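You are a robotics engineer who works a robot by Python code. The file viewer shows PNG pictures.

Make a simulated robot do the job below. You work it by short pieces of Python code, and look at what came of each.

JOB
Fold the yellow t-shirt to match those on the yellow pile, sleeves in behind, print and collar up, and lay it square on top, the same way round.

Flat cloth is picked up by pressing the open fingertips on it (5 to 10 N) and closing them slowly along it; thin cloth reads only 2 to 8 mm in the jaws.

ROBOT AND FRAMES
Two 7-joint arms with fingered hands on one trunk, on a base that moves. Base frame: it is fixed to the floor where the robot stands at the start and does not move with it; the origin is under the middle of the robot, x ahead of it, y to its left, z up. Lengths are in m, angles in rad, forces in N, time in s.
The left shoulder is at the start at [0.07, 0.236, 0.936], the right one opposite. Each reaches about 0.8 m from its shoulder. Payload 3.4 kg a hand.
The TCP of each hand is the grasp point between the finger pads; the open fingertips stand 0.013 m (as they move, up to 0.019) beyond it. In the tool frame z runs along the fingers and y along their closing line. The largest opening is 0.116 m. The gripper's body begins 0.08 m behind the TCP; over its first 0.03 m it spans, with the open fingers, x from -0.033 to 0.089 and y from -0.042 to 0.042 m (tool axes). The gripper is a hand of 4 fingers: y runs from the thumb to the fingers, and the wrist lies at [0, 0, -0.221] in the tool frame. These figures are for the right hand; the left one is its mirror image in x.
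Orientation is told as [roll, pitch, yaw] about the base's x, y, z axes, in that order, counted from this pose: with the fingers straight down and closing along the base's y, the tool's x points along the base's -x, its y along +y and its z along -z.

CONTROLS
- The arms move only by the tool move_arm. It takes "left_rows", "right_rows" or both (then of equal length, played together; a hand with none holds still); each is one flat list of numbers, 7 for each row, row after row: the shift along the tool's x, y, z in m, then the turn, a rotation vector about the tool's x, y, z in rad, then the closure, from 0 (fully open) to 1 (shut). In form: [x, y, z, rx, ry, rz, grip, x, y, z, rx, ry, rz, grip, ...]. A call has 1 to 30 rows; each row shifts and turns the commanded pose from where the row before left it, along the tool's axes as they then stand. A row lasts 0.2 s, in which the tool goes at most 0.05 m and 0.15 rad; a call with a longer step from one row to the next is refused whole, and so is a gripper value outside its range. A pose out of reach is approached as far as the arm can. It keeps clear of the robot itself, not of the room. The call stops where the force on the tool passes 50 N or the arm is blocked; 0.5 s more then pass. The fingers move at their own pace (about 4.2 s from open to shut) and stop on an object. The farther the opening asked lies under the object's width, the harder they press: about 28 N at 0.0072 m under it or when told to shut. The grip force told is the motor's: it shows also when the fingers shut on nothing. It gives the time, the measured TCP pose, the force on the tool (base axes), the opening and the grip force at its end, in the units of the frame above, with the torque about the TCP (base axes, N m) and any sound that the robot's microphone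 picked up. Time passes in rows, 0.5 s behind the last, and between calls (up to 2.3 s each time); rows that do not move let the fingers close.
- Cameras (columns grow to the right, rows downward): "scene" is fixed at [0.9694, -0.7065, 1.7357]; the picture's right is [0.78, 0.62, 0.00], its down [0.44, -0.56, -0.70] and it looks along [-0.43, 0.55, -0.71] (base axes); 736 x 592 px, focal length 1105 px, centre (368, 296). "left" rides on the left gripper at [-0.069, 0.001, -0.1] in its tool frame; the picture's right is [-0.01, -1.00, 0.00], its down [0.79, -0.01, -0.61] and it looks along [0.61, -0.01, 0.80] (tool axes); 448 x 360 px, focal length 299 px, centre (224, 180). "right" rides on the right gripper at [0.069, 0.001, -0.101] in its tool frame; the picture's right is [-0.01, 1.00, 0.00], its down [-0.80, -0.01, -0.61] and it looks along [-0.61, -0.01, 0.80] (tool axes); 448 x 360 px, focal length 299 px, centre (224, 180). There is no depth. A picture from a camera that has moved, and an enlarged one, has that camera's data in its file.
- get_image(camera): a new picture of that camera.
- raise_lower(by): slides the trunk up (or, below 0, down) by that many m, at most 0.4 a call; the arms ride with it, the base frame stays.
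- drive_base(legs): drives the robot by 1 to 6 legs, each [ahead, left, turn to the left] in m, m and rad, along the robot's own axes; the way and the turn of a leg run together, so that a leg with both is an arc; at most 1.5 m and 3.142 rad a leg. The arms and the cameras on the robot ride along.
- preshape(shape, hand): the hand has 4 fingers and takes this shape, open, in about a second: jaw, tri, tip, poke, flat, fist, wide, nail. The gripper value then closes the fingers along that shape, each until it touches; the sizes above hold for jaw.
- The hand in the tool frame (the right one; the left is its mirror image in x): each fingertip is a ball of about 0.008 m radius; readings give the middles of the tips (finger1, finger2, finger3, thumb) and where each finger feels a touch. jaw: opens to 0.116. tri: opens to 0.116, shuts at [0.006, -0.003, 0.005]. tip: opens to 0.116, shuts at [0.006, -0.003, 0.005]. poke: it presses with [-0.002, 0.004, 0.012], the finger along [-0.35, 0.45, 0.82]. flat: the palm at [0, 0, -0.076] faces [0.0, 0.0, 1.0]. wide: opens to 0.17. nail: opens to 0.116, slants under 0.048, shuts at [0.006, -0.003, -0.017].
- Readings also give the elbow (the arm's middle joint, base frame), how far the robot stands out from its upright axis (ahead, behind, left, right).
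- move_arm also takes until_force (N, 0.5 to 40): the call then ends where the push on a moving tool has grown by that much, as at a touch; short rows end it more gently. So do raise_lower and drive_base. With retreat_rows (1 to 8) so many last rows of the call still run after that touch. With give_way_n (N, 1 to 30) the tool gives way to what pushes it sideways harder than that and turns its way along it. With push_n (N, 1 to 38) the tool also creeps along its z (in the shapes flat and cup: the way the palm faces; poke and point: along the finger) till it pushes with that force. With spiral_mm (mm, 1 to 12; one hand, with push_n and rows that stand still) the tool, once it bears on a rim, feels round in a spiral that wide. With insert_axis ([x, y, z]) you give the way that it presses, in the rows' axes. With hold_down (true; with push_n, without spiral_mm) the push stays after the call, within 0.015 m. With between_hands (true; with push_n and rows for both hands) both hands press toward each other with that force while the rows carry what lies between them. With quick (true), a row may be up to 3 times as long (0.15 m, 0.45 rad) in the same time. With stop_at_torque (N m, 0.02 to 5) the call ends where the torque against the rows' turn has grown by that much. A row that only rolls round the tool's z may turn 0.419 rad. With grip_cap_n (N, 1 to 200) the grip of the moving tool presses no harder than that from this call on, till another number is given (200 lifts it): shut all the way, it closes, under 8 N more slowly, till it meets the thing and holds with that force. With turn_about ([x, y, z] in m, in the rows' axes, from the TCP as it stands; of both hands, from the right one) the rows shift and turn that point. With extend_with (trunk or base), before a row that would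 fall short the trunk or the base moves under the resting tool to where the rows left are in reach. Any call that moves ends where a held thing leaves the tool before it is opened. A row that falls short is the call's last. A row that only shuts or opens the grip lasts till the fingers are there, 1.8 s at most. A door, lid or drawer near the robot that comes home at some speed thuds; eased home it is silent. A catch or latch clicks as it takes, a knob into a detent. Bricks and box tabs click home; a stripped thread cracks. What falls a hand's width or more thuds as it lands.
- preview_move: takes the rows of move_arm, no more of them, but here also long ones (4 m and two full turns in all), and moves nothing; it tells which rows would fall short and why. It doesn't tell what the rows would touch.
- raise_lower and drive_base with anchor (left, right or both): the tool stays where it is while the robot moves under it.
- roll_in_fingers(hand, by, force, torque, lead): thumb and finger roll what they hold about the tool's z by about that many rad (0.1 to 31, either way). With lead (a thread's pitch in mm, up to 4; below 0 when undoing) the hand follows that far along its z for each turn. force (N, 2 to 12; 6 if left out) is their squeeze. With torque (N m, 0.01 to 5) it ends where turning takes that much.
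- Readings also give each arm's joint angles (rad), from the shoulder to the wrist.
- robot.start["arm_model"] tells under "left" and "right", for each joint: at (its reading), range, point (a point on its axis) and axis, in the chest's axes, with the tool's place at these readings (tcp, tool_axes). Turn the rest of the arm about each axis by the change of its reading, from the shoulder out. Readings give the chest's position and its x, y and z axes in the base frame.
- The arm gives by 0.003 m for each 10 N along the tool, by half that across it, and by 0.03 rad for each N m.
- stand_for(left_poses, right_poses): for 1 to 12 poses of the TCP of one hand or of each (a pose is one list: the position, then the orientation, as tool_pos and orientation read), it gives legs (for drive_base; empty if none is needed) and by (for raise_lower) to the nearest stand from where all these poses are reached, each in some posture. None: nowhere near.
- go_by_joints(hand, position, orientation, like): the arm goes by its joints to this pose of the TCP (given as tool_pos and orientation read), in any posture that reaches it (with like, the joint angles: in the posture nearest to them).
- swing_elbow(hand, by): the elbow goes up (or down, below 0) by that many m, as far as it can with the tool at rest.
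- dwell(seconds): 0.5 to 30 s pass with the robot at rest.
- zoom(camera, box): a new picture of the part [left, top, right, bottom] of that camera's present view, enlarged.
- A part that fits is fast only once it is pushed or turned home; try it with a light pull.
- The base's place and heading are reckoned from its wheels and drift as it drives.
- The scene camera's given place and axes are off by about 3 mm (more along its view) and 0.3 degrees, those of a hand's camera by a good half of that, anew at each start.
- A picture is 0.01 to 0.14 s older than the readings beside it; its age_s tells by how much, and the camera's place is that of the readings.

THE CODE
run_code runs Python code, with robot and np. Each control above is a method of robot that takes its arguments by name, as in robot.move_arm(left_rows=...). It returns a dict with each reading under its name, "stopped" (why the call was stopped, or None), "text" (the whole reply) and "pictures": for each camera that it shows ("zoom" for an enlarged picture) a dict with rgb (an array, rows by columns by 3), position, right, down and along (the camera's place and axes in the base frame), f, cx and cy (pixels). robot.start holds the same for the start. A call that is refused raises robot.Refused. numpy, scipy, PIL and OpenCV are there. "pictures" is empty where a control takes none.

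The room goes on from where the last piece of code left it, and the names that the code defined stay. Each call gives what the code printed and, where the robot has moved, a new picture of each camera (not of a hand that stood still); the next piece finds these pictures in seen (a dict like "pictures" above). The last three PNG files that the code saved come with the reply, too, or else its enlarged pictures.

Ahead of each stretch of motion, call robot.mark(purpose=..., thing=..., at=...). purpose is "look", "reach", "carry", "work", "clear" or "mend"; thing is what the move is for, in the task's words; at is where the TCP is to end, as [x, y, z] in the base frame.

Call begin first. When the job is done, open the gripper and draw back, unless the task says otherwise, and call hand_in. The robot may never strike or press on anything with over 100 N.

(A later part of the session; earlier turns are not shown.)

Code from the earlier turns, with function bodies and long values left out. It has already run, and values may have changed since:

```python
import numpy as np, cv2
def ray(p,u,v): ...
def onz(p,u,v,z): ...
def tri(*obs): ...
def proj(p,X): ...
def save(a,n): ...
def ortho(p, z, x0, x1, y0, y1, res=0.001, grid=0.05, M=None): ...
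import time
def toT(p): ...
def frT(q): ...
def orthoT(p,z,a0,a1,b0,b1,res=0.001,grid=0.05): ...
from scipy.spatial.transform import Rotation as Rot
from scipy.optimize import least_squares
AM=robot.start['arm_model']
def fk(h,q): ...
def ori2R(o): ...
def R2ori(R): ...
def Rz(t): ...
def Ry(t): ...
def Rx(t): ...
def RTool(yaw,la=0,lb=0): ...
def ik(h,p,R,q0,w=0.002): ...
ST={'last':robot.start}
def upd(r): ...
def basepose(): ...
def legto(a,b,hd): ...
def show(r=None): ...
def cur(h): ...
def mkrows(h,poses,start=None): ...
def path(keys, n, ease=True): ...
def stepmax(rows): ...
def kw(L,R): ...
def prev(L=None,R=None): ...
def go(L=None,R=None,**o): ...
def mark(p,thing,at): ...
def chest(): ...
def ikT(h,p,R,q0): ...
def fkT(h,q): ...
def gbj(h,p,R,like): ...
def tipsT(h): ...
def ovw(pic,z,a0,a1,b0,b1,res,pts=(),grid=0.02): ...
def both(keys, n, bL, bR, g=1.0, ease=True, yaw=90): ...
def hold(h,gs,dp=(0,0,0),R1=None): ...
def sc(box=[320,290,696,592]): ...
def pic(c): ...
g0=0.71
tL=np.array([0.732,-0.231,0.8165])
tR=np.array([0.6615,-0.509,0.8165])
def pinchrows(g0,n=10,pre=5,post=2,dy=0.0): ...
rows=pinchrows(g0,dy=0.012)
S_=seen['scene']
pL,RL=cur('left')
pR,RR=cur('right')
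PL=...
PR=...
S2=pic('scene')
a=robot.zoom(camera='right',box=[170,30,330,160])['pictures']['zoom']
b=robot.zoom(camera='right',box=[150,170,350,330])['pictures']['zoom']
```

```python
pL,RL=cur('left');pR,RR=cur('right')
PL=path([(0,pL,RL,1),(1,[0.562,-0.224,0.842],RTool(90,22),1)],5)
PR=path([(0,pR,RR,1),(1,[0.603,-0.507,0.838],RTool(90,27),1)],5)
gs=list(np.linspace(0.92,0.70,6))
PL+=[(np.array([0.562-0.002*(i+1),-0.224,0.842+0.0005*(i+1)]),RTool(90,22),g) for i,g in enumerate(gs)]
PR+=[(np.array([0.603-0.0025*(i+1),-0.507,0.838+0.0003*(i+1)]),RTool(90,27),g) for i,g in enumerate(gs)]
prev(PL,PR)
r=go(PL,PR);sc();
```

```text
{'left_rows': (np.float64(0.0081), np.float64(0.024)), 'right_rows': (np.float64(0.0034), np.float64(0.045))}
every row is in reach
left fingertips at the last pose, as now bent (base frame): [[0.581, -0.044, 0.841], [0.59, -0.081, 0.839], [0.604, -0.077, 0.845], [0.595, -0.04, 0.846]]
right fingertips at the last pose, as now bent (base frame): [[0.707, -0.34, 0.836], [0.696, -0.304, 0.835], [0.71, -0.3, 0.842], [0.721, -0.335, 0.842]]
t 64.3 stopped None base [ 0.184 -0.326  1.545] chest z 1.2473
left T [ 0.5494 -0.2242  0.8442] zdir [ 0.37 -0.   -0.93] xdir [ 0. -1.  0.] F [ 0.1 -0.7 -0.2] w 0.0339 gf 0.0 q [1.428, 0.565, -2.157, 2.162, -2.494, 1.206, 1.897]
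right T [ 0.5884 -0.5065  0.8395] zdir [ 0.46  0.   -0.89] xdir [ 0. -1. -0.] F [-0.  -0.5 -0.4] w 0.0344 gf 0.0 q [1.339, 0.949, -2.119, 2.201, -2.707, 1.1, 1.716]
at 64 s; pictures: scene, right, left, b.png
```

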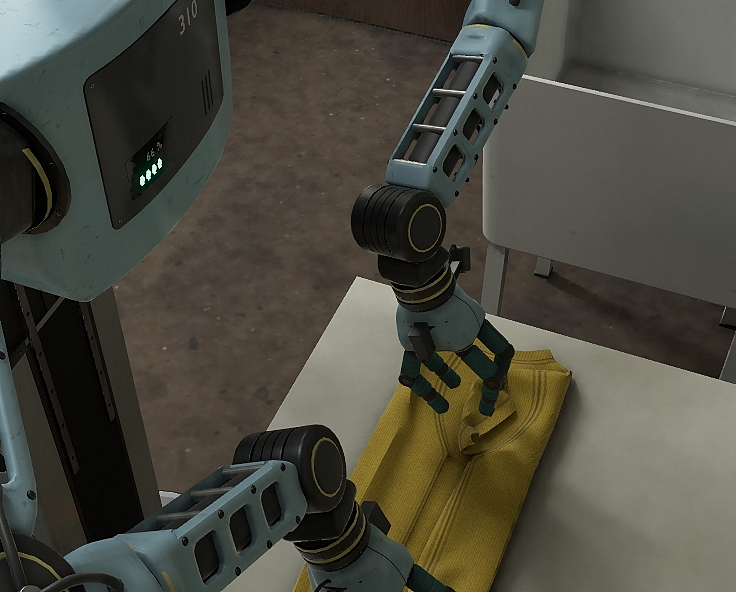

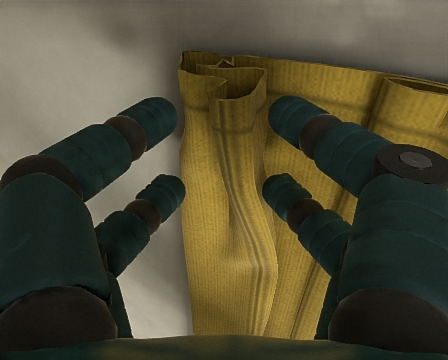

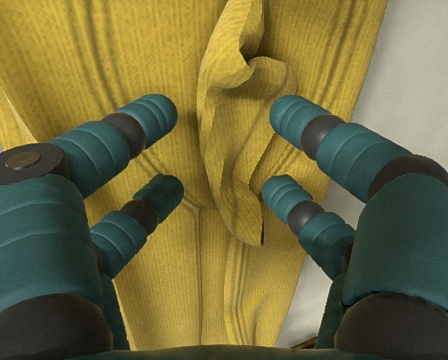

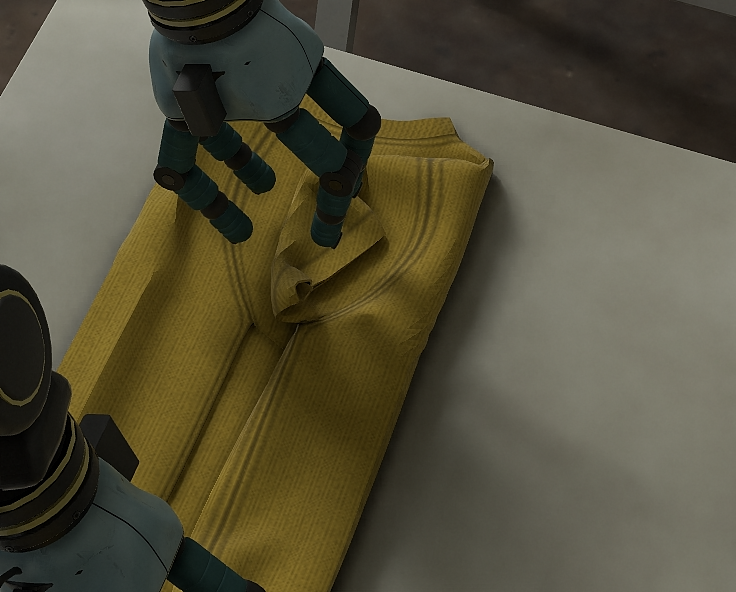

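```python
zl=robot.zoom(camera='left',box=[90,0,400,260])['pictures']['zoom'];zr=robot.zoom(camera='right',box=[130,30,330,190])['pictures']['zoom']
save(np.hstack([cv2.resize(zl['rgb'],None,fx=1.5,fy=1.5,interpolation=cv2.INTER_CUBIC),cv2.resize(zr['rgb'],None,fx=1.5,fy=1.5,interpolation=cv2.INTER_CUBIC)]),'a.png')
zs=sc([420,350,580,480])
print(zl['rgb'].shape,zs['rgb'].shape);print(tipsT('left'),tipsT('right'))
save(np.hstack([ovw(zs,0.825,0.47,0.67,-0.33,-0.13,0.0004,tipsT('left')),ovw(zl,0.825,0.47,0.67,-0.33,-0.13,0.0004,tipsT('left'))]),'c.png')
```

```text
(360, 448, 3) (592, 736, 3)
[[ 0.528  -0.2052  0.8304]
 [ 0.5282 -0.243   0.8309]
 [ 0.5744 -0.2435  0.849 ]
 [ 0.5736 -0.205   0.8489]] [[ 0.5679 -0.5251  0.824 ]
 [ 0.5688 -0.4877  0.8232]
 [ 0.613  -0.4876  0.8465]
 [ 0.6136 -0.5245  0.8467]]
at 64 s; pictures: a.png, b.png, c.png
```

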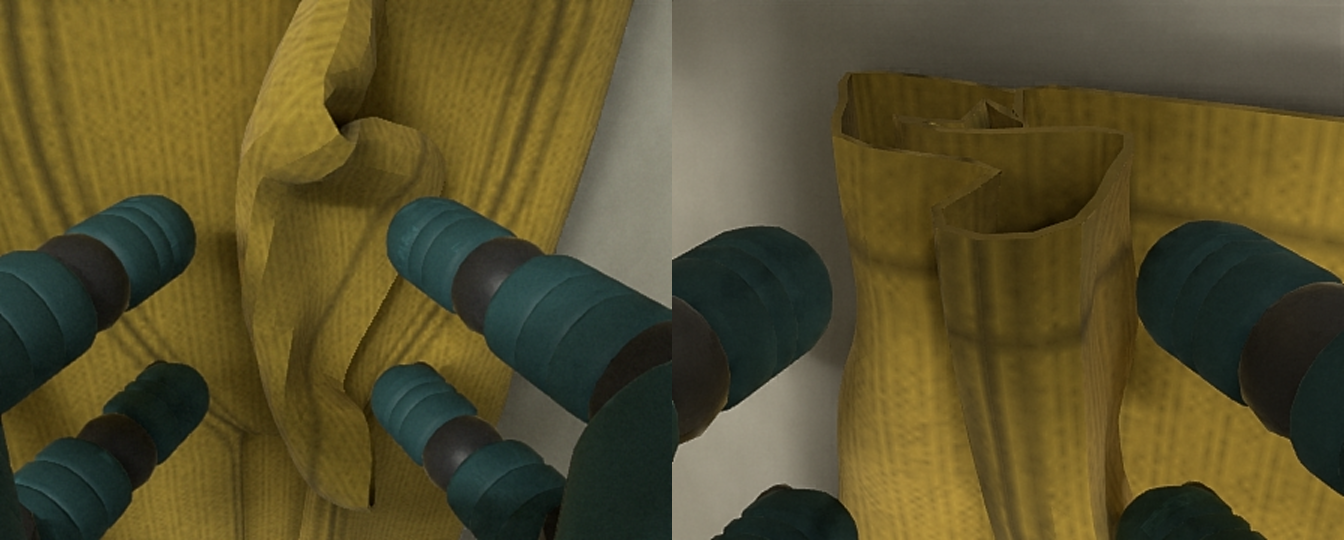

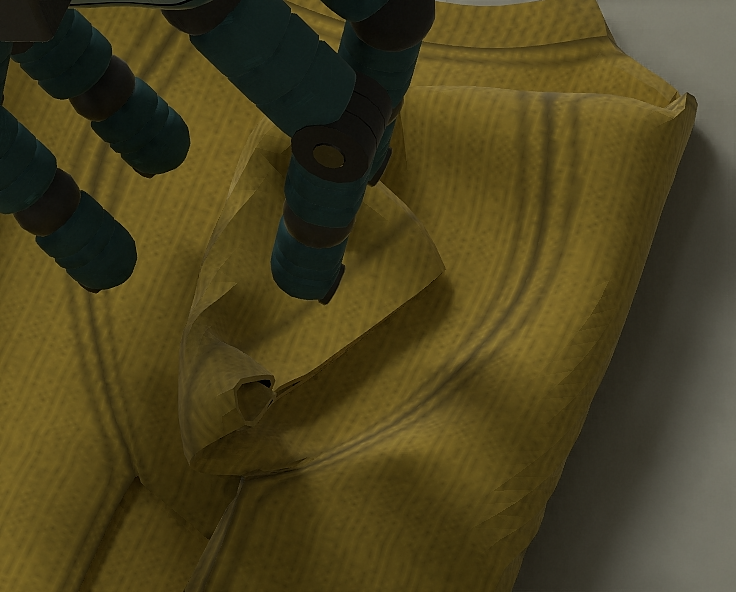

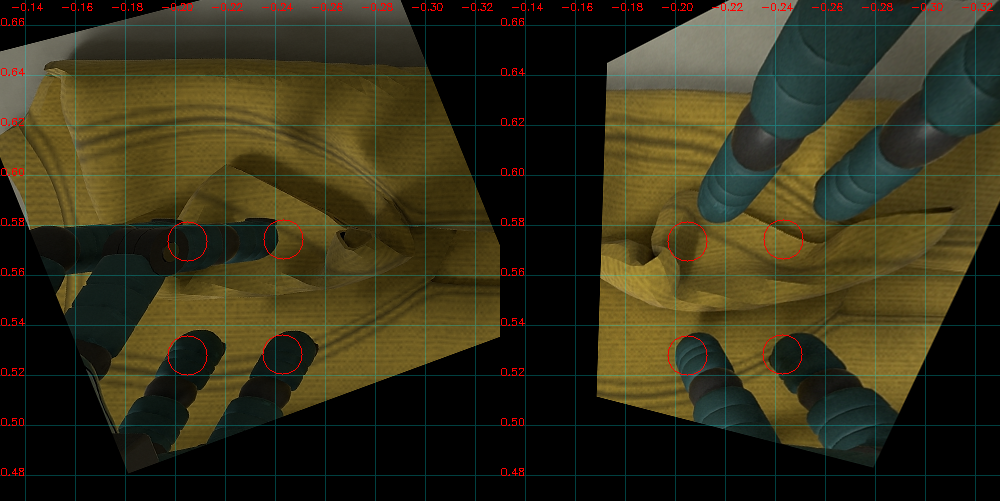

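```python
def secb(p,b,a0,a1,z0,z1,res=0.0003,grid=0.01):
    as_=np.arange(a0,a1,res);zs_=np.arange(z1,z0,-res)
    Aa,Zz=np.meshgrid(as_,zs_);P=frT(np.stack([Aa,np.full_like(Aa,b),Zz],-1))
    uv=proj(p,P).astype(np.float32)
    im=cv2.remap(np.ascontiguousarray(p['rgb']),uv[...,0]-0.5,uv[...,1]-0.5,cv2.INTER_CUBIC);im=np.clip(im*1.5,0,255).astype(np.uint8)
    for z in np.arange(np.ceil(z0/grid)*grid,z1,grid):
        r_=int((z1-z)/res);cv2.line(im,(0,r_),(25,r_),(0,255,255),1);cv2.putText(im,'%.2f'%z,(26,r_+4),0,0.35,(255,0,0),1)
    for a in np.arange(np.ceil(a0/grid/2)*grid*2,a1,grid*2):
        c=int((a-a0)/res);cv2.line(im,(c,im.shape[0]-12),(c,im.shape[0]),(0,255,255),1);cv2.putText(im,'%.2f'%a,(c-12,im.shape[0]-14),0,0.35,(255,0,0),1)
    return im
save(secb(zr,-0.541,0.52,0.66,0.785,0.865,0.0002),'a.png')
print(toT(tri((zs,445,270),(zl,290,140))[0]))
print(toT(tri((zs,138,478),(zl,163,289))[0]),tri((zs,138,478),(zl,163,289))[1])
print(toT(tri((zs,255,398),(zl,247,332))[0]),tri((zs,255,398),(zl,247,332))[1])
```

```text
[ 0.6014 -0.2156  0.8164]
[ 0.5529 -0.2869  0.8025] [np.float64(0.0009597296841453289), np.float64(0.0009597296841453785)]
[ 0.5766 -0.2847  0.8412] [np.float64(0.0015935253387369516), np.float64(0.001593525338737057)]
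at 64 s; pictures: a.png
```

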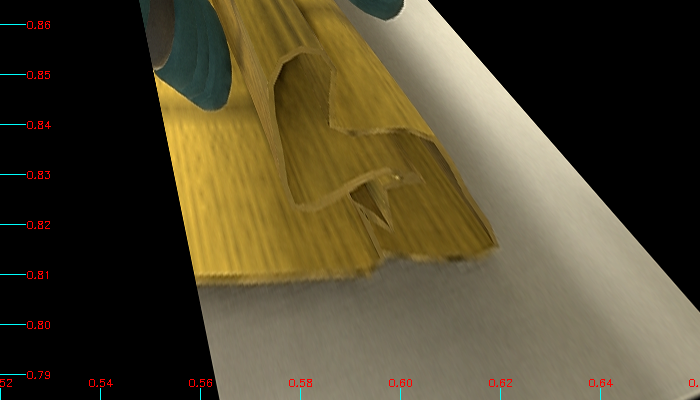

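```python
def fartip(a,b,zb,la,g):
    # TCP pose for far (thumb side) tips' centre at a, tip bottom at zb
    R=RTool(90,la);off=R@np.array([0,-(0.008+0.058*(1-g)),0.005])
    return np.array([a,b,zb+0.008])-off,R,g
pL,RL=cur('left');pR,RR=cur('right')
PL=path([(0,pL,RL,0.70),(0.55,*fartip(0.603,-0.228,0.843,5,0.5)),(1,*fartip(0.616,-0.230,0.825,-6,0.44))],8)
PR=path([(0,pR,RR,0.70),(0.55,*fartip(0.611,-0.507,0.836,12,0.62)),(1,*fartip(0.606,-0.507,0.831,2,0.60))],8)
PL+=path([(0,*PL[-1]),(0.6,*fartip(0.555,-0.230,0.827,-8,0.44)),(1,*fartip(0.505,-0.228,0.825,-8,0.44))],14)
PR+=path([(0,*PR[-1]),(0.5,*fartip(0.572,-0.507,0.826,-6,0.60)),(1,*fartip(0.54,-0.507,0.820,-10,0.60))],14)
prev(PL,PR)
mark('work','yellow t-shirt: smooth the sleeve and the hem corner flat',PL[-1][0])
r=go(PL,PR);sc();
```

```text
{'left_rows': (np.float64(0.0102), np.float64(0.085)), 'right_rows': (np.float64(0.0059), np.float64(0.076))}
every row is in reach
left fingertips at the last pose, as now bent (base frame): [[0.482, -0.077, 0.842], [0.493, -0.114, 0.842], [0.54, -0.1, 0.835], [0.529, -0.063, 0.835]]
right fingertips at the last pose, as now bent (base frame): [[0.612, -0.368, 0.838], [0.601, -0.332, 0.838], [0.65, -0.318, 0.829], [0.659, -0.354, 0.829]]
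t 69.5 stopped None base [ 0.184 -0.326  1.545] chest z 1.247
left T [ 0.4661 -0.2282  0.8435] zdir [-0.14  0.   -0.99] xdir [-0. -1.  0.] F [ 0.7  0.2 -0.4] w 0.0644 gf 0.2 q [1.449, 0.567, -2.094, 2.101, -1.841, 1.127, 1.567]
right T [ 0.5095 -0.5069  0.8384] zdir [-0.17  0.   -0.98] xdir [-0. -1.  0.] F [0.6 0.3 0.2] w 0.0454 gf 0.0 q [1.454, 0.89, -2.091, 2.056, -1.773, 1.131, 1.227]
at 69 s; pictures: scene, right, left, b.png
```

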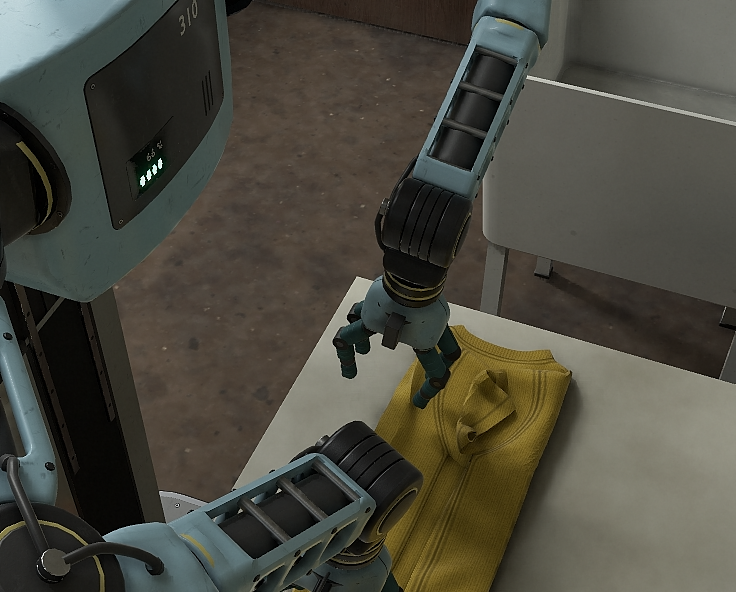

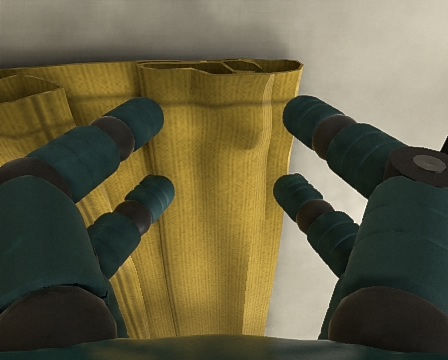

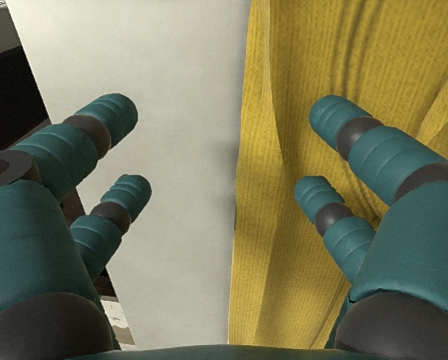

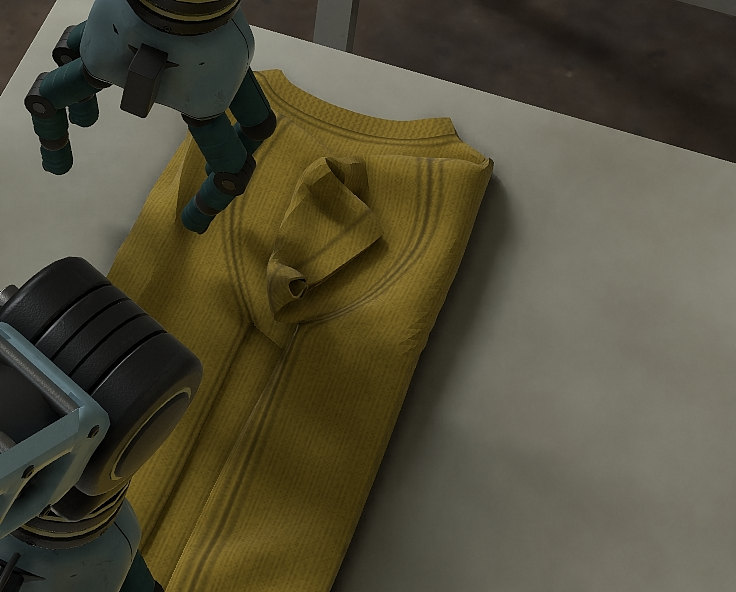

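```python
def fartip2(a,b,zb,la,g,yaw=70):
    R=Rz(np.radians(yaw-90))@RTool(90,la);off=R@np.array([0,-(0.008+0.058*(1-g)),0.005])
    return np.array([a,b,zb+0.008])-off,R,g
pL,RL=cur('left')
PL=path([(0,pL,RL,0.44),(0.25,*fartip2(0.515,-0.23,0.85,-10,0.40,85)),(0.7,*fartip2(0.60,-0.238,0.852,-15,0.31)),(1,*fartip2(0.611,-0.239,0.8135,-15,0.31))],14)
prev(PL)
mark('mend','yellow t-shirt: doubled-back sleeve end',PL[-1][0])
r=go(PL);sc([400,330,600,490]);print(tipsT('left'))
```

```text
{'left_rows': (np.float64(0.0227), np.float64(0.056))}
every row is in reach
left fingertips at the last pose, as now bent (base frame): [[0.57, -0.034, 0.844], [0.568, -0.071, 0.844], [0.645, -0.076, 0.823], [0.647, -0.038, 0.823]]
t 72.9 stopped None base [ 0.184 -0.326  1.545] chest z 1.2468
left T [ 0.5687 -0.2234  0.8387] zdir [-0.25  0.09 -0.97] xdir [-0.34 -0.94  0.  ] F [0.5 0.3 0.4] w 0.0801 gf 0.1 q [1.435, 0.391, -2.011, 1.574, -1.504, 1.262, 0.792]
right T [ 0.5094 -0.507   0.8384] zdir [-0.17  0.   -0.98] xdir [-0. -1.  0.] F [0.7 0.4 0.2] w 0.0454 gf 0.0 q [1.454, 0.892, -2.091, 2.058, -1.773, 1.131, 1.229]
[[ 0.5305 -0.1893  0.8459]
 [ 0.5178 -0.2255  0.8461]
 [ 0.6046 -0.2573  0.8212]
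 [ 0.6167 -0.2204  0.822 ]]
at 73 s; pictures: scene, left, b.png
```

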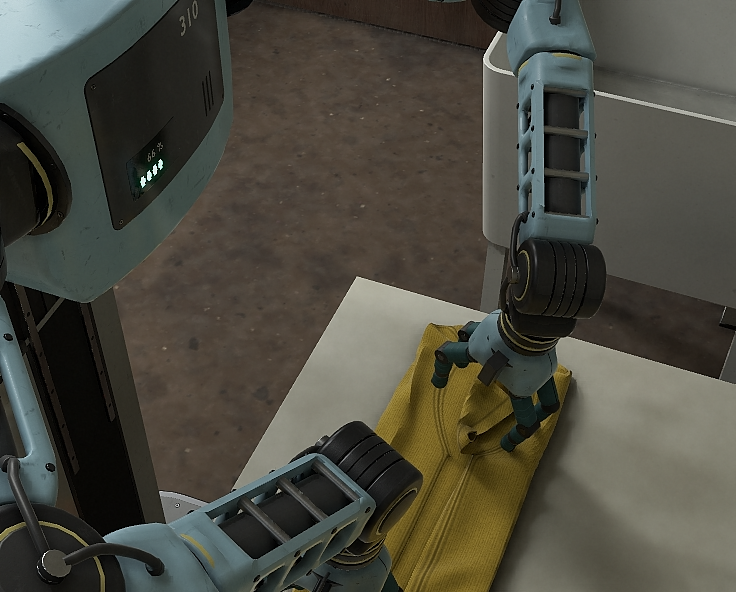

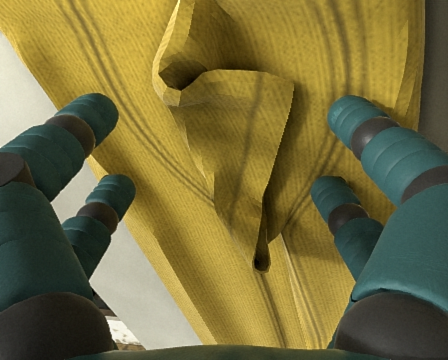

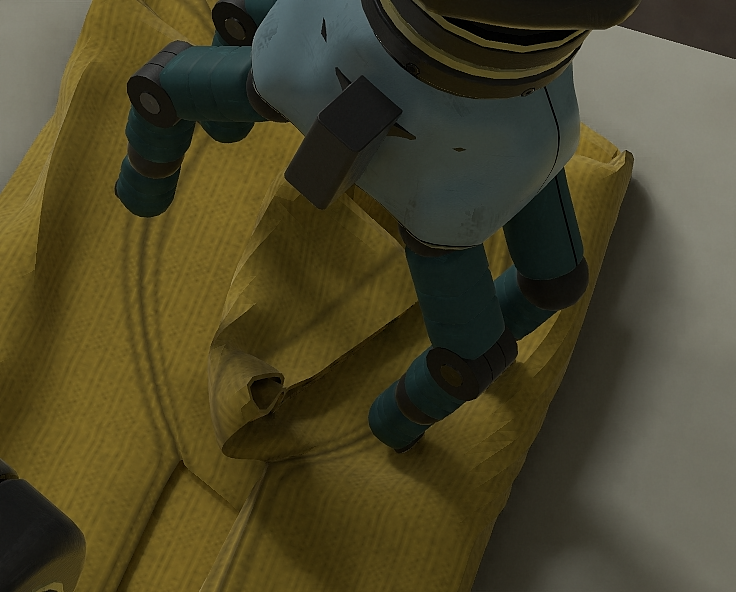

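```python
Ld=seen['left']
for n,o in (('tip',((zs,445,270),(Ld,294,83))),('lower corner',((zs,255,398),(Ld,261,263))),('cuff mid',((zs,278,392),(Ld,265,205))),('lc L-L',((zl,247,335),(Ld,261,263))),('cuffmid L-L',((zl,230,258),(Ld,265,205))),('cone',((zl,220,78),(Ld,170,78)))):
    x,e=tri(*o);print(n,toT(x),np.round(e,4))
print(proj(zs,frT(tipsT('left'))))
zs2=robot.zoom(camera='scene',box=[420,350,580,480])['pictures']['zoom']
im=zs2['rgb'].copy()
for u,v in proj(zs2,frT(tipsT('left'))): cv2.circle(im,(int(u),int(v)),int(0.008*zs2['f']/1.17),(255,0,0),1)
save(im,'a.png')
```

```text
tip [ 0.6001 -0.2078  0.8093] [0.002 0.002]
lower corner [ 0.5738 -0.2822  0.8409] [0.0043 0.0043]
cuff mid [ 0.5758 -0.2632  0.8194] [0.0029 0.0029]
lc L-L [ 0.5713 -0.2781  0.8464] [0.0011 0.0011]
cuffmid L-L [ 0.5743 -0.26    0.8233] [0.0002 0.0002]
cone [ 0.5598 -0.1865  0.8366] [0.0004 0.0004]
[[189.599   24.4906]
 [ 86.9791 117.7002]
 [397.7435 399.4894]
 [495.5549 293.6275]]
at 73 s; pictures: a.png
```

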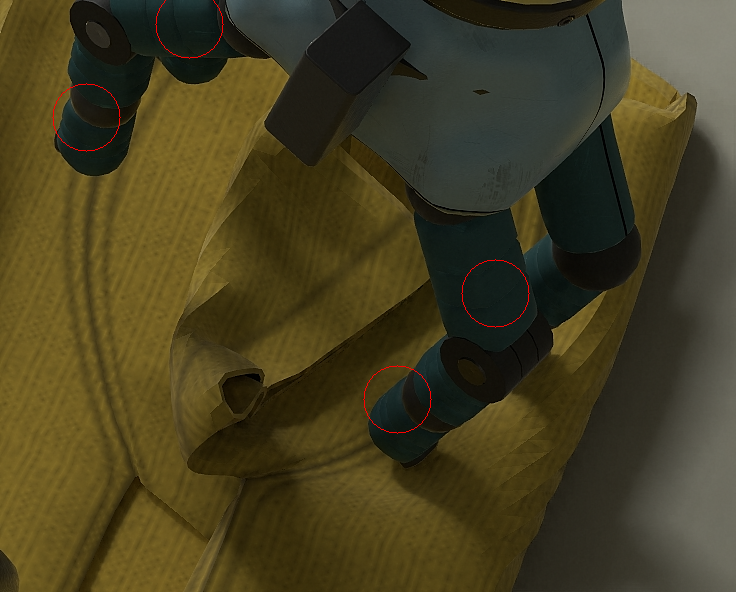

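```python
pL,RL=cur('left')
PL=path([(0,pL,RL,0.31),(0.4,*fartip2(0.585,-0.236,0.8145,-15,0.31,74)),(1,*fartip2(0.535,-0.235,0.815,-15,0.31,82))],12)
mark('mend','yellow t-shirt: roll the sleeve end open',fartip2(0.50,-0.235,0.817,-15,0.31,88)[0])
r=go(PL);sc([380,320,600,497]);
```

```text
t 75.9 stopped None base [ 0.184 -0.326  1.545] chest z 1.2468
left T [ 0.4904 -0.229   0.8393] zdir [-0.25  0.03 -0.97] xdir [-0.14 -0.99  0.  ] F [ 0.8  0.6 -0.4] w 0.0801 gf 0.0 q [1.435, 0.503, -2.053, 1.897, -1.62, 1.176, 1.225]
right T [ 0.5093 -0.5069  0.8384] zdir [-0.17  0.   -0.98] xdir [-0. -1.  0.] F [0.4 0.6 0.3] w 0.0454 gf 0.2 q [1.454, 0.89, -2.091, 2.056, -1.773, 1.131, 1.229]
at 76 s; pictures: scene, left, b.png
```

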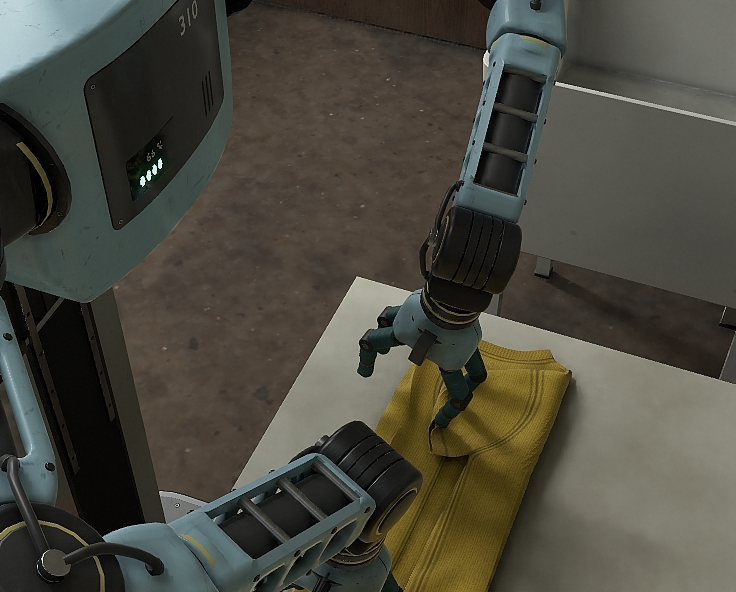

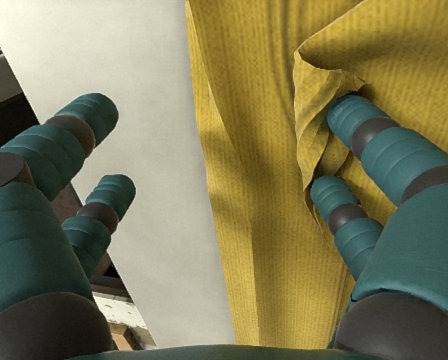

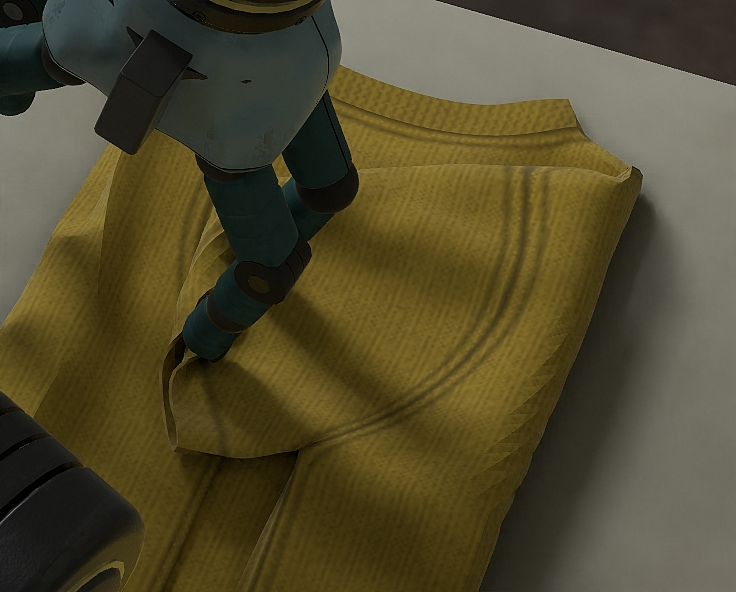

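```python
pL,RL=cur('left')
PL=path([(0,pL,RL,0.31),(0.45,*fartip2(0.508,-0.230,0.817,-15,0.31,86)),(0.75,*fartip2(0.488,-0.226,0.826,-14,0.31,90)),(1,*fartip2(0.478,-0.224,0.852,-12,0.31,90))],11)
prev(PL)
r=go(PL);sc([340,300,610,517]);
```

```text
{'left_rows': (np.float64(0.009), np.float64(0.027))}
every row is in reach
left fingertips at the last pose, as now bent (base frame): [[0.426, -0.089, 0.88], [0.438, -0.125, 0.88], [0.527, -0.099, 0.86], [0.516, -0.063, 0.861]]
t 78.6 stopped None base [ 0.184 -0.326  1.545] chest z 1.2473
left T [ 0.4324 -0.2238  0.8755] zdir [-0.21 -0.   -0.98] xdir [ 0. -1.  0.] F [ 0.5  0.2 -0.7] w 0.0801 gf 0.1 q [1.504, 0.616, -2.077, 2.225, -1.744, 1.171, 1.59]
right T [ 0.5094 -0.5069  0.8383] zdir [-0.17  0.   -0.98] xdir [-0. -1.  0.] F [0.5 0.6 0.3] w 0.0454 gf 0.1 q [1.452, 0.89, -2.091, 2.054, -1.773, 1.129, 1.227]
at 79 s; pictures: scene, left, b.png
```

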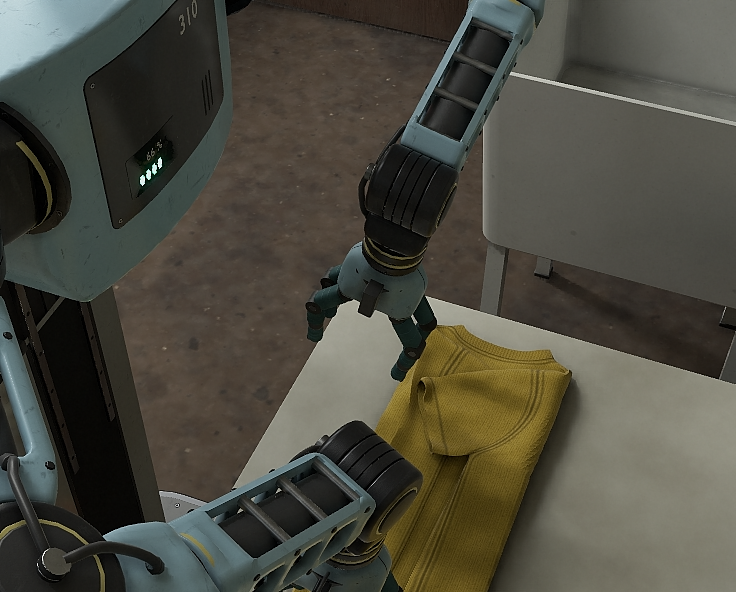

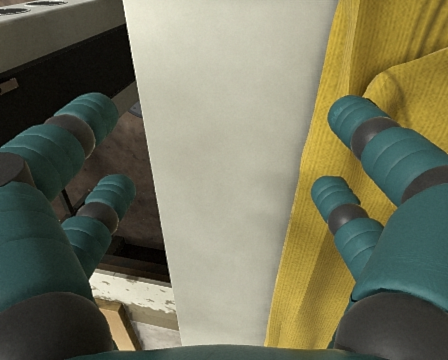

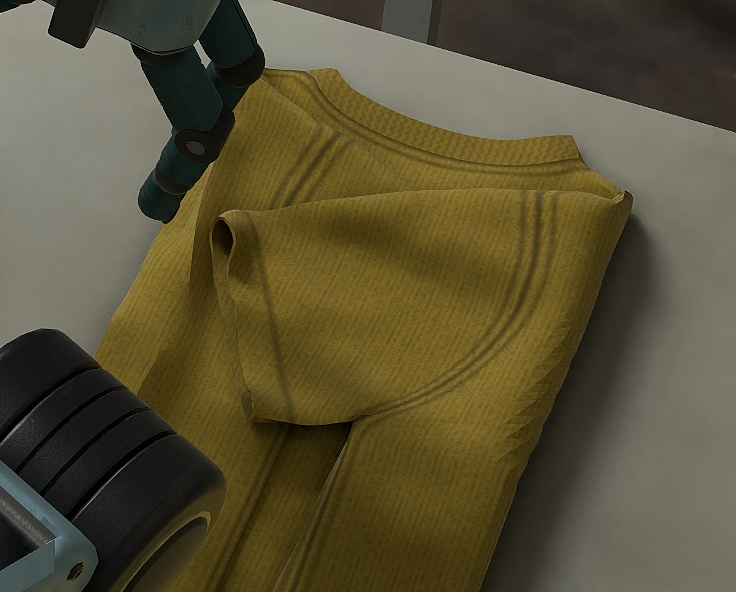

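```python
def ikm(h,p,R,q0):
    lo,hi=np.array(AM[h]['range']).T;mid=(lo+hi)/2;half=(hi-lo)/2
    def f(q):
        pp,RR,_=fk(h,q)
        m=np.minimum(q-lo,hi-q)
        return np.r_[pp-p,0.2*Rot.from_matrix(RR@R.T).as_rotvec(),0.0005*(q-q0),0.006*np.maximum(0,0.5-m)]
    s=least_squares(f,np.clip(q0,lo+0.03,hi-0.03),bounds=(lo+0.02,hi-0.02),max_nfev=40)
    return s.x,np.linalg.norm(s.fun[:6]),np.min(np.minimum(s.x-lo,hi-s.x)),int(np.argmin(np.minimum(s.x-lo,hi-s.x)))+1
def segd(P,Q):
    t=np.linspace(0,1,8)[:,None]
    a=np.vstack([P[i]*(1-t)+P[i+1]*t for i in range(len(P)-1)]);b=np.vstack([Q[i]*(1-t)+Q[i+1]*t for i in range(len(Q)-1)])
    return np.min(np.linalg.norm(a[:,None]-b[None],axis=2))
def evalstand(ba,bb,hd,sz,poses,qs=None):
    C=Rz(np.radians(hd));c=np.array([ba,bb,sz]);q={h:np.array(qs[h] if qs else ST['last'][h+'_joint angles']) for h in ('left','right')};out=[]
    for pl,pr,R in poses:
        s='';pts={}
        for h,p in (('left',pl),('right',pr)):
            q[h],e,m,j=ikm(h,C.T@(np.array(p)-c),C.T@R,q[h]);s+='%s%s%.2f/%d '%(h[0],'!' if e>0.003 else ' ',m,j);pts[h]=fk(h,q[h])[2][[1,3,5]]
        out.append(s+'d%.3f'%segd(pts['left'],pts['right']))
    return ' | '.join(out)
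HP=[((0.617,-0.163,0.815),(0.497,-0.153,0.815),RTool(0)),((0.617,-0.2,1.0),(0.497,-0.19,1.0),RTool(0)),((0.612,-0.40,0.86),(0.492,-0.41,0.86),RTool(0,0,12)),((0.612,-0.47,0.85),(0.492,-0.47,0.85),RTool(0,0,-8))]
t0=time.time()
for st in ((0.184,-0.326,1.5),(0.184,-0.27,0),(0.19,-0.22,-12),(0.22,-0.22,-12),(0.23,-0.17,-22),(0.26,-0.17,-22),(0.25,-0.22,-22)):
    print(st,evalstand(*st,1.247,HP))
print(time.time()-t0)
```

```text
(0.184, -0.326, 1.5) l 0.50/3 r 0.05/7 d0.105 | l 0.64/4 r!0.02/6 d0.090 | l 0.15/2 r 0.29/4 d0.114 | l 0.18/2 r 0.19/7 d0.109
(0.184, -0.27, 0) l 0.50/3 r 0.06/7 d0.109 | l 0.65/6 r!0.02/6 d0.096 | l!0.02/2 r 0.25/4 d0.114 | l!0.02/2 r 0.28/4 d0.107
(0.19, -0.22, -12) l 0.50/3 r 0.17/7 d0.117 | l 0.55/4 r!0.02/7 d0.112 | l 0.03/2 r 0.39/4 d0.116 | l 0.07/2 r 0.41/4 d0.112
(0.22, -0.22, -12) l 0.50/3 r 0.11/7 d0.120 | l 0.44/4 r!0.02/6 d0.105 | l 0.09/2 r 0.28/4 d0.120 | l 0.12/2 r 0.30/4 d0.117
(0.23, -0.17, -22) l 0.50/3 r 0.21/7 d0.120 | l 0.36/4 r!0.02/7 d0.117 | l 0.15/2 r 0.41/4 d0.120 | l 0.19/2 r 0.42/4 d0.120
(0.26, -0.17, -22) l 0.46/4 r 0.15/7 d0.120 | l 0.28/4 r!0.02/6 d0.109 | l 0.17/2 r 0.30/4 d0.120 | l 0.20/2 r 0.31/4 d0.120
(0.25, -0.22, -22) l 0.38/4 r 0.15/7 d0.120 | l 0.17/4 r!0.02/6 d0.109 | l 0.39/2 r 0.33/4 d0.120 | l 0.42/2 r 0.35/4 d0.120
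1.8004658222198486
at 79 s; pictures: none, as the robot has not moved
```

```python
HP[1]=((0.617,-0.21,0.985),(0.497,-0.20,0.985),RTool(0))
for sz in (1.247,1.15):
  for st in ((0.12,-0.326,0),(0.12,-0.28,-6),(0.13,-0.25,-12),(0.15,-0.22,-15),(0.16,-0.26,-15),(0.17,-0.2,-22),(0.19,-0.2,-22),(0.2,-0.16,-30),(0.22,-0.12,-35)):
    print(sz,st,evalstand(*st,sz,HP))
```

```text
1.247 (0.12, -0.326, 0) l 0.55/3 r!0.02/2 d0.095 | l 0.65/6 r 0.02/7 d0.091 | l!0.02/2 r 0.42/7 d0.100 | l!0.02/2 r 0.27/7 d0.093
1.247 (0.12, -0.28, -6) l 0.52/3 r 0.05/2 d0.103 | l 0.67/3 r 0.02/7 d0.102 | l!0.02/2 r 0.49/7 d0.103 | l!0.02/2 r 0.36/7 d0.097
1.247 (0.13, -0.25, -12) l 0.50/3 r 0.06/2 d0.108 | l 0.67/3 r 0.03/7 d0.108 | l 0.02/2 r 0.49/7 d0.106 | l 0.05/2 r 0.42/7 d0.103
1.247 (0.15, -0.22, -15) l 0.50/3 r 0.16/2 d0.113 | l 0.67/6 r 0.02/7 d0.113 | l 0.02/2 r 0.53/7 d0.110 | l 0.06/2 r 0.47/7 d0.106
1.247 (0.16, -0.26, -15) l 0.50/3 r 0.02/2 d0.113 | l 0.55/4 r 0.02/7 d0.112 | l 0.31/2 r 0.49/7 d0.118 | l 0.33/2 r 0.38/7 d0.114
1.247 (0.17, -0.2, -22) l 0.50/3 r 0.13/2 d0.119 | l 0.51/4 r 0.05/7 d0.119 | l 0.25/2 r 0.60/7 d0.120 | l 0.28/2 r 0.49/7 d0.116
1.247 (0.19, -0.2, -22) l 0.50/3 r 0.17/2 d0.120 | l 0.44/4 r 0.02/7 d0.120 | l 0.28/2 r 0.55/4 d0.120 | l 0.31/2 r 0.50/7 d0.119
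1.247 (0.2, -0.16, -30) l 0.50/3 r 0.19/2 d0.120 | l 0.37/4 r 0.10/7 d0.120 | l 0.35/2 r 0.67/4 d0.120 | l 0.38/2 r 0.60/7 d0.120
1.247 (0.22, -0.12, -35) l 0.49/4 r 0.27/2 d0.120 | l 0.35/4 r 0.16/7 d0.120 | l 0.32/2 r 0.71/4 d0.120 | l 0.35/2 r 0.68/6 d0.120
1.15 (0.12, -0.326, 0) l 0.64/3 r!0.02/2 d0.085 | l 0.50/6 r 0.13/2 d0.088 | l 0.09/2 r 0.10/7 d0.106 | l 0.13/2 r 0.07/7 d0.101
1.15 (0.12, -0.28, -6) l 0.61/3 r 0.09/7 d0.099 | l 0.50/6 r 0.02/7 d0.098 | l 0.06/2 r 0.34/7 d0.107 | l 0.11/2 r 0.22/7 d0.104
1.15 (0.13, -0.25, -12) l 0.57/3 r 0.11/2 d0.107 | l 0.50/6 r 0.15/7 d0.106 | l 0.16/2 r 0.40/7 d0.112 | l 0.21/2 r 0.30/7 d0.109
1.15 (0.15, -0.22, -15) l 0.54/3 r 0.02/7 d0.112 | l 0.51/6 r 0.21/2 d0.112 | l 0.15/2 r 0.45/4 d0.116 | l 0.20/2 r 0.35/7 d0.112
1.15 (0.16, -0.26, -15) l 0.50/3 r 0.04/2 d0.111 | l 0.51/6 r!0.02/6 d0.108 | l 0.36/2 r 0.38/7 d0.120 | l 0.41/2 r 0.26/7 d0.118
1.15 (0.17, -0.2, -22) l 0.48/4 r 0.14/2 d0.118 | l 0.50/6 r 0.21/2 d0.118 | l 0.32/2 r 0.49/4 d0.120 | l 0.37/2 r 0.43/7 d0.120
1.15 (0.19, -0.2, -22) l 0.41/4 r 0.12/7 d0.120 | l 0.45/4 r!0.02/6 d0.117 | l 0.33/2 r 0.40/4 d0.120 | l 0.38/2 r 0.41/4 d0.120
1.15 (0.2, -0.16, -30) l 0.33/4 r 0.18/2 d0.120 | l 0.38/4 r 0.25/7 d0.120 | l 0.40/2 r 0.52/4 d0.120 | l 0.45/2 r 0.50/3 d0.120
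1.15 (0.22, -0.12, -35) l 0.29/4 r 0.21/7 d0.120 | l 0.36/4 r 0.34/7 d0.120 | l 0.38/2 r 0.50/3 d0.120 | l 0.43/2 r 0.50/3 d0.120
at 79 s; pictures: none, as the robot has not moved
```

```python
NB=(0.205,-0.14,-32)
def relto(p,R,nb):
    a,b,hd=basepose();M=Rz(np.radians(hd-nb[2]))
    q=M@(np.array(p)-[nb[0],nb[1],0])+[a,b,0];return q,M@R
pL,RL=cur('left');pR,RR=cur('right')
qL,QL=relto([0.62,-0.165,0.905],RTool(0),NB);qR,QR=relto([0.495,-0.16,0.905],RTool(0),NB);print(qL,qR)
g1=0.66
PL=path([(0,pL,RL,0.31),(0.5,(pL+qL)/2+[0.012,0.008,0.01],RTool(58,-5),0.55),(0.8,qL,QL,g1),(1,qL,QL,g1)],16)
PR=path([(0,pR,RR,0.6),(0.2,pR+[-0.005,0.03,0.045],RTool(82,-7),0.6),(1,qR,QR,g1)],16)
prev(PL,PR);print(legto(*NB))
```

```text
[ 0.5436 -0.1171  0.905 ] [ 0.4366 -0.1821  0.905 ]
{'left_rows': (np.float64(0.0215), np.float64(0.116)), 'right_rows': (np.float64(0.0314), np.float64(0.085))}
every row is in reach
left fingertips at the last pose, as now bent (base frame): [[0.53, 0.085, 0.9], [0.506, 0.056, 0.9], [0.579, -0.006, 0.9], [0.603, 0.024, 0.9]]
right fingertips at the last pose, as now bent (base frame): [[0.434, -0.046, 0.899], [0.46, -0.018, 0.899], [0.506, -0.057, 0.899], [0.482, -0.085, 0.899]]
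[-0.028762984587913445, 0.1873354031759806, -0.5854790686667952]
at 79 s; pictures: scene
```

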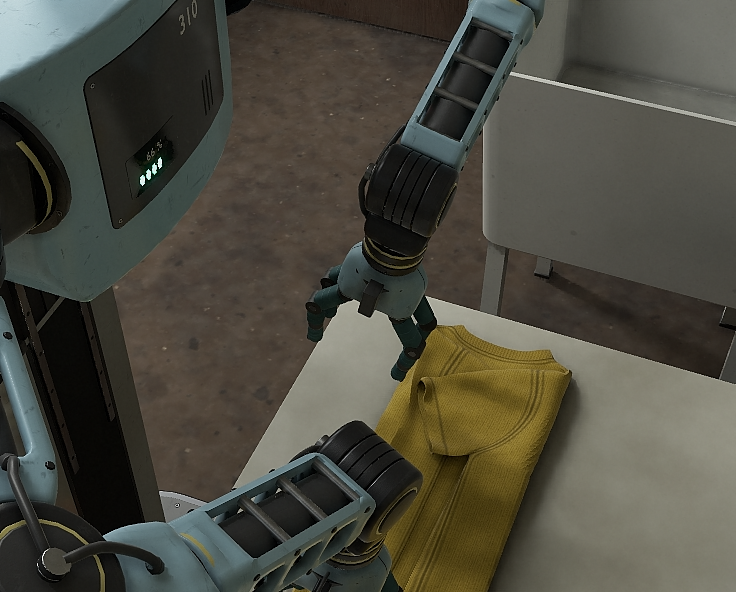

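```python
mark('reach','yellow t-shirt: both shoulders',[0.617,-0.163,0.82])
r=go(PL,PR)
if r['stopped'] is None:
    r=upd(robot.drive_base(legs=[legto(*NB)]));show()
    Le,Re,Se=pic('left'),pic('right'),pic('scene')
    save(np.hstack([ovw(Le,0.81,0.42,0.70,-0.36,-0.04,0.0006,tipsT('left')),ovw(Re,0.81,0.42,0.70,-0.36,-0.04,0.0006,tipsT('right'))]),'a.png')
    save(orthoT(Se,0.81,0.40,0.72,-0.56,-0.04,0.0006,0.02),'c.png')
```

```text
t 83.3 stopped None base [ 0.184 -0.326  1.545] chest z 1.2471
left T [ 0.543  -0.1172  0.9052] zdir [ 0. -0. -1.] xdir [-0.83 -0.55  0.  ] F [ 0.2 -0.3 -0.4] w 0.0392 gf 0.1 q [1.726, 0.969, -2.161, 2.18, -1.775, 1.143, 0.218]
right T [ 0.4369 -0.1823  0.9045] zdir [-0. -0. -1.] xdir [-0.83 -0.55  0.  ] F [0.4 0.1 0.3] w 0.04 gf 0.0 q [1.339, -0.199, -1.796, 1.649, -1.815, 1.419, 2.904]
t 85.4 stopped None base [  0.203  -0.144 -31.743] chest z 1.2471
left T [ 0.6205 -0.1667  0.9048] zdir [ 0.  0. -1.] xdir [-1. -0.  0.] F [-0.1 -0.1 -0.6] w 0.0392 gf 0.1 q [1.724, 0.963, -2.159, 2.178, -1.775, 1.143, 0.22]
right T [ 0.4964 -0.1622  0.9045] zdir [-0. -0. -1.] xdir [-1. -0.  0.] F [-0.   0.3 -0.1] w 0.04 gf 0.0 q [1.339, -0.197, -1.796, 1.649, -1.815, 1.419, 2.902]
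at 85 s; pictures: scene, right, left, a.png, c.png
```

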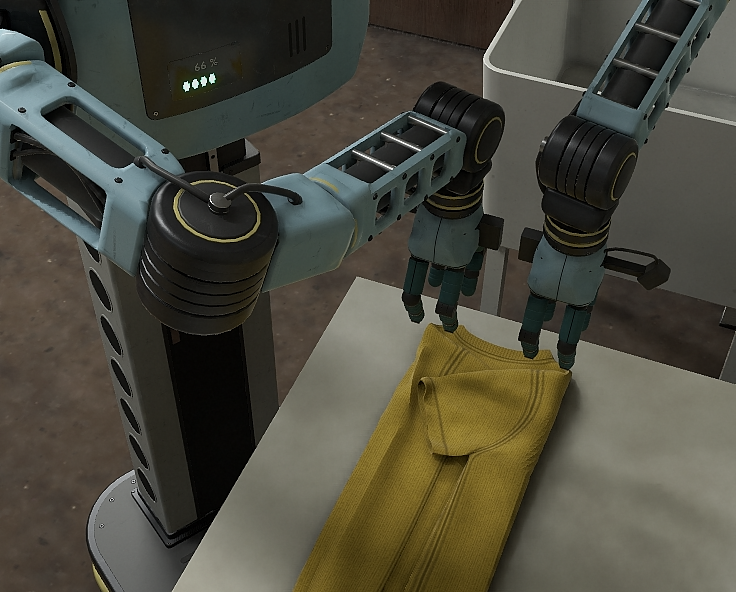

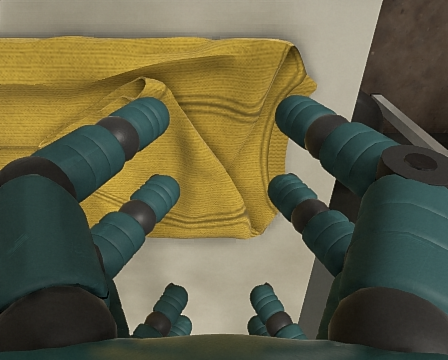

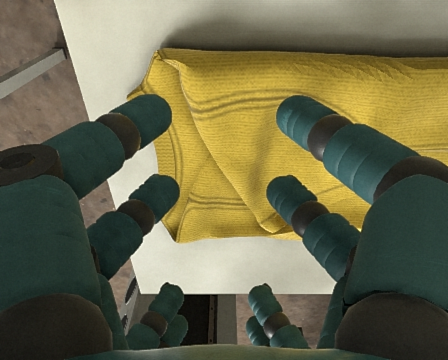

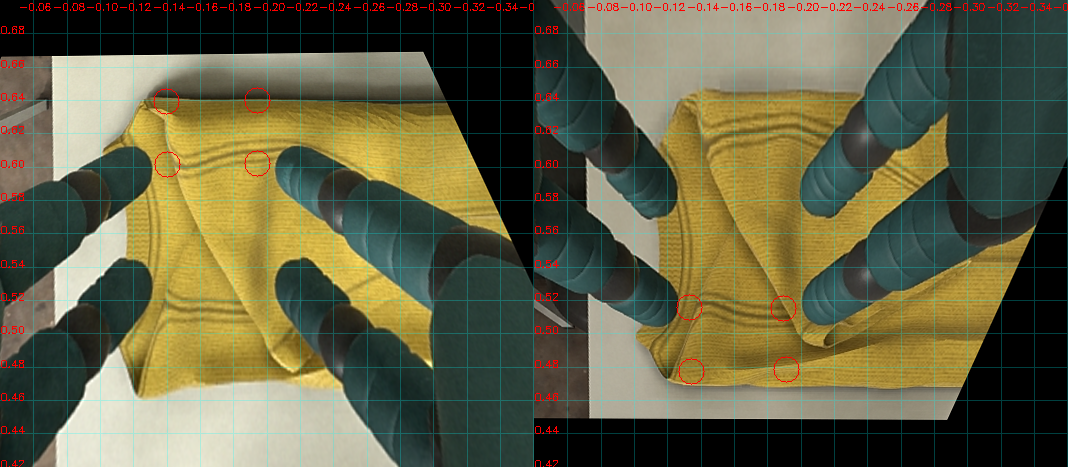

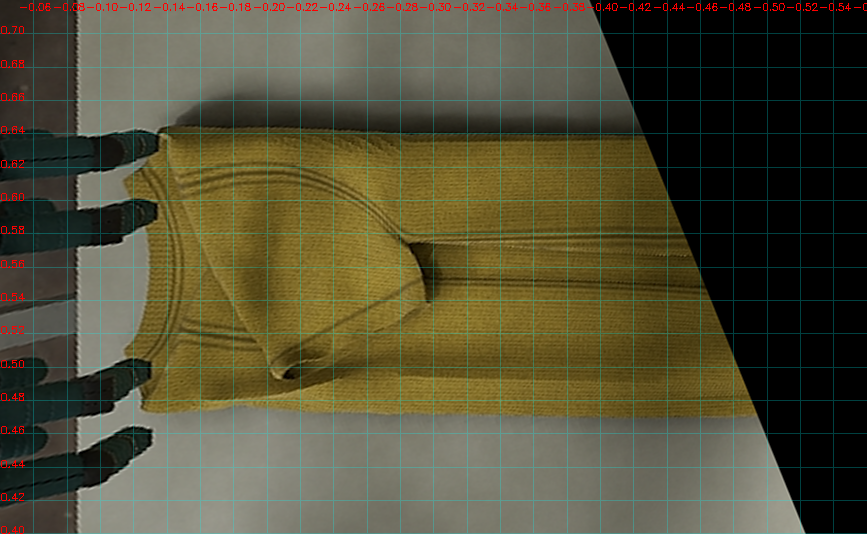

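```python
pL,RL=cur('left');pR,RR=cur('right')
tL=np.array([0.613,-0.164,0.828]);tR=np.array([0.499,-0.158,0.828])
PL=path([(0,pL,RL,g1),(0.6,tL+[0,0,0.03],RTool(0),g1),(1,tL,RTool(0),g1)],6);PR=path([(0,pR,RR,g1),(0.6,tR+[0,0,0.03],RTool(0),g1),(1,tR,RTool(0),g1)],6)
prev(PL+[(tL-[0,0,0.012],RTool(0),g1)],PR+[(tR-[0,0,0.012],RTool(0),g1)])
r=go(PL,PR)
if r['stopped'] is None:
    r=go(hold('left',[g1]*3,(0,0,-0.012)),hold('right',[g1]*3,(0,0,-0.012)),until_force=3.5)
save(np.hstack([ovw(pic('left'),0.81,0.52,0.68,-0.26,-0.08,0.0004,tipsT('left')),ovw(pic('right'),0.81,0.44,0.60,-0.26,-0.08,0.0004,tipsT('right'))]),'a.png')
```

```text
{'left_rows': (np.float64(0.0163), np.float64(0.001)), 'right_rows': (np.float64(0.0161), np.float64(0.002))}
every row is in reach
left fingertips at the last pose, as now bent (base frame): [[0.645, 0.047, 0.812], [0.609, 0.036, 0.812], [0.624, -0.015, 0.812], [0.661, -0.006, 0.811]]
right fingertips at the last pose, as now bent (base frame): [[0.497, 0.011, 0.811], [0.534, 0.022, 0.811], [0.55, -0.032, 0.811], [0.514, -0.043, 0.811]]
t 87.3 stopped None base [  0.203  -0.144 -31.743] chest z 1.2469
left T [ 0.6137 -0.1629  0.8274] zdir [-0. -0. -1.] xdir [-1. -0.  0.] F [-0.1 -0.4 -0.1] w 0.0392 gf 0.0 q [1.494, 0.888, -2.166, 2.049, -1.96, 1.026, 0.274]
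right T [ 0.4993 -0.1571  0.8283] zdir [-0. -0. -1.] xdir [-1.  0.  0.] F [ 0.7 -0.5  0.4] w 0.04 gf 0.1 q [1.159, -0.23, -1.897, 1.484, -1.965, 1.328, 2.848]
t 88.7 stopped stopped in row 3 (left hand): the force on the tool changed by as much as was asked; the commanded pose now lies on the row's line, as far along as the tool got base [  0.203  -0.144 -31.743] chest z 1.2472
left T [ 0.6134 -0.1634  0.8189] zdir [-0. -0. -1.] xdir [-1. -0.  0.] F [0.  0.7 2.4] w 0.0398 gf 0.1 q [1.471, 0.876, -2.168, 2.026, -1.976, 1.007, 0.276]
right T [ 0.4994 -0.1567  0.8185] zdir [ 0. -0. -1.] xdir [-1.  0. -0.] F [ 0.1 -0.4  1.6] w 0.0392 gf 0.1 q [1.133, -0.236, -1.908, 1.456, -1.986, 1.318, 2.838]
Traceback (most recent call last):
  File "code46", line 9, in <module>
    save(np.hstack([ovw(pic('left'),0.81,0.52,0.68,-0.26,-0.08,0.0004,tipsT('left')),ovw(pic('right'),0.81,0.44,0.60,-0.26,-0.08,0.0004,tipsT('right'))]),'a.png')
         ~~~~~~~~~^^^^^^^^^^^^^^^^^^^^^^^^^^^^^^^^^^^^^^^^^^^^^^^^^^^^^^^^^^^^^^^^^^^^^^^^^^^^^^^^^^^^^^^^^^^^^^^^^^^^^^^^^^^^^^^^^^^^^^^^^^^^^^^^^^^^^^^
ValueError: all the input array dimensions except for the concatenation axis must match exactly, but along dimension 0, the array at index 0 has size 401 and the array at index 1 has size 400
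at 89 s; pictures: scene, right, left
```

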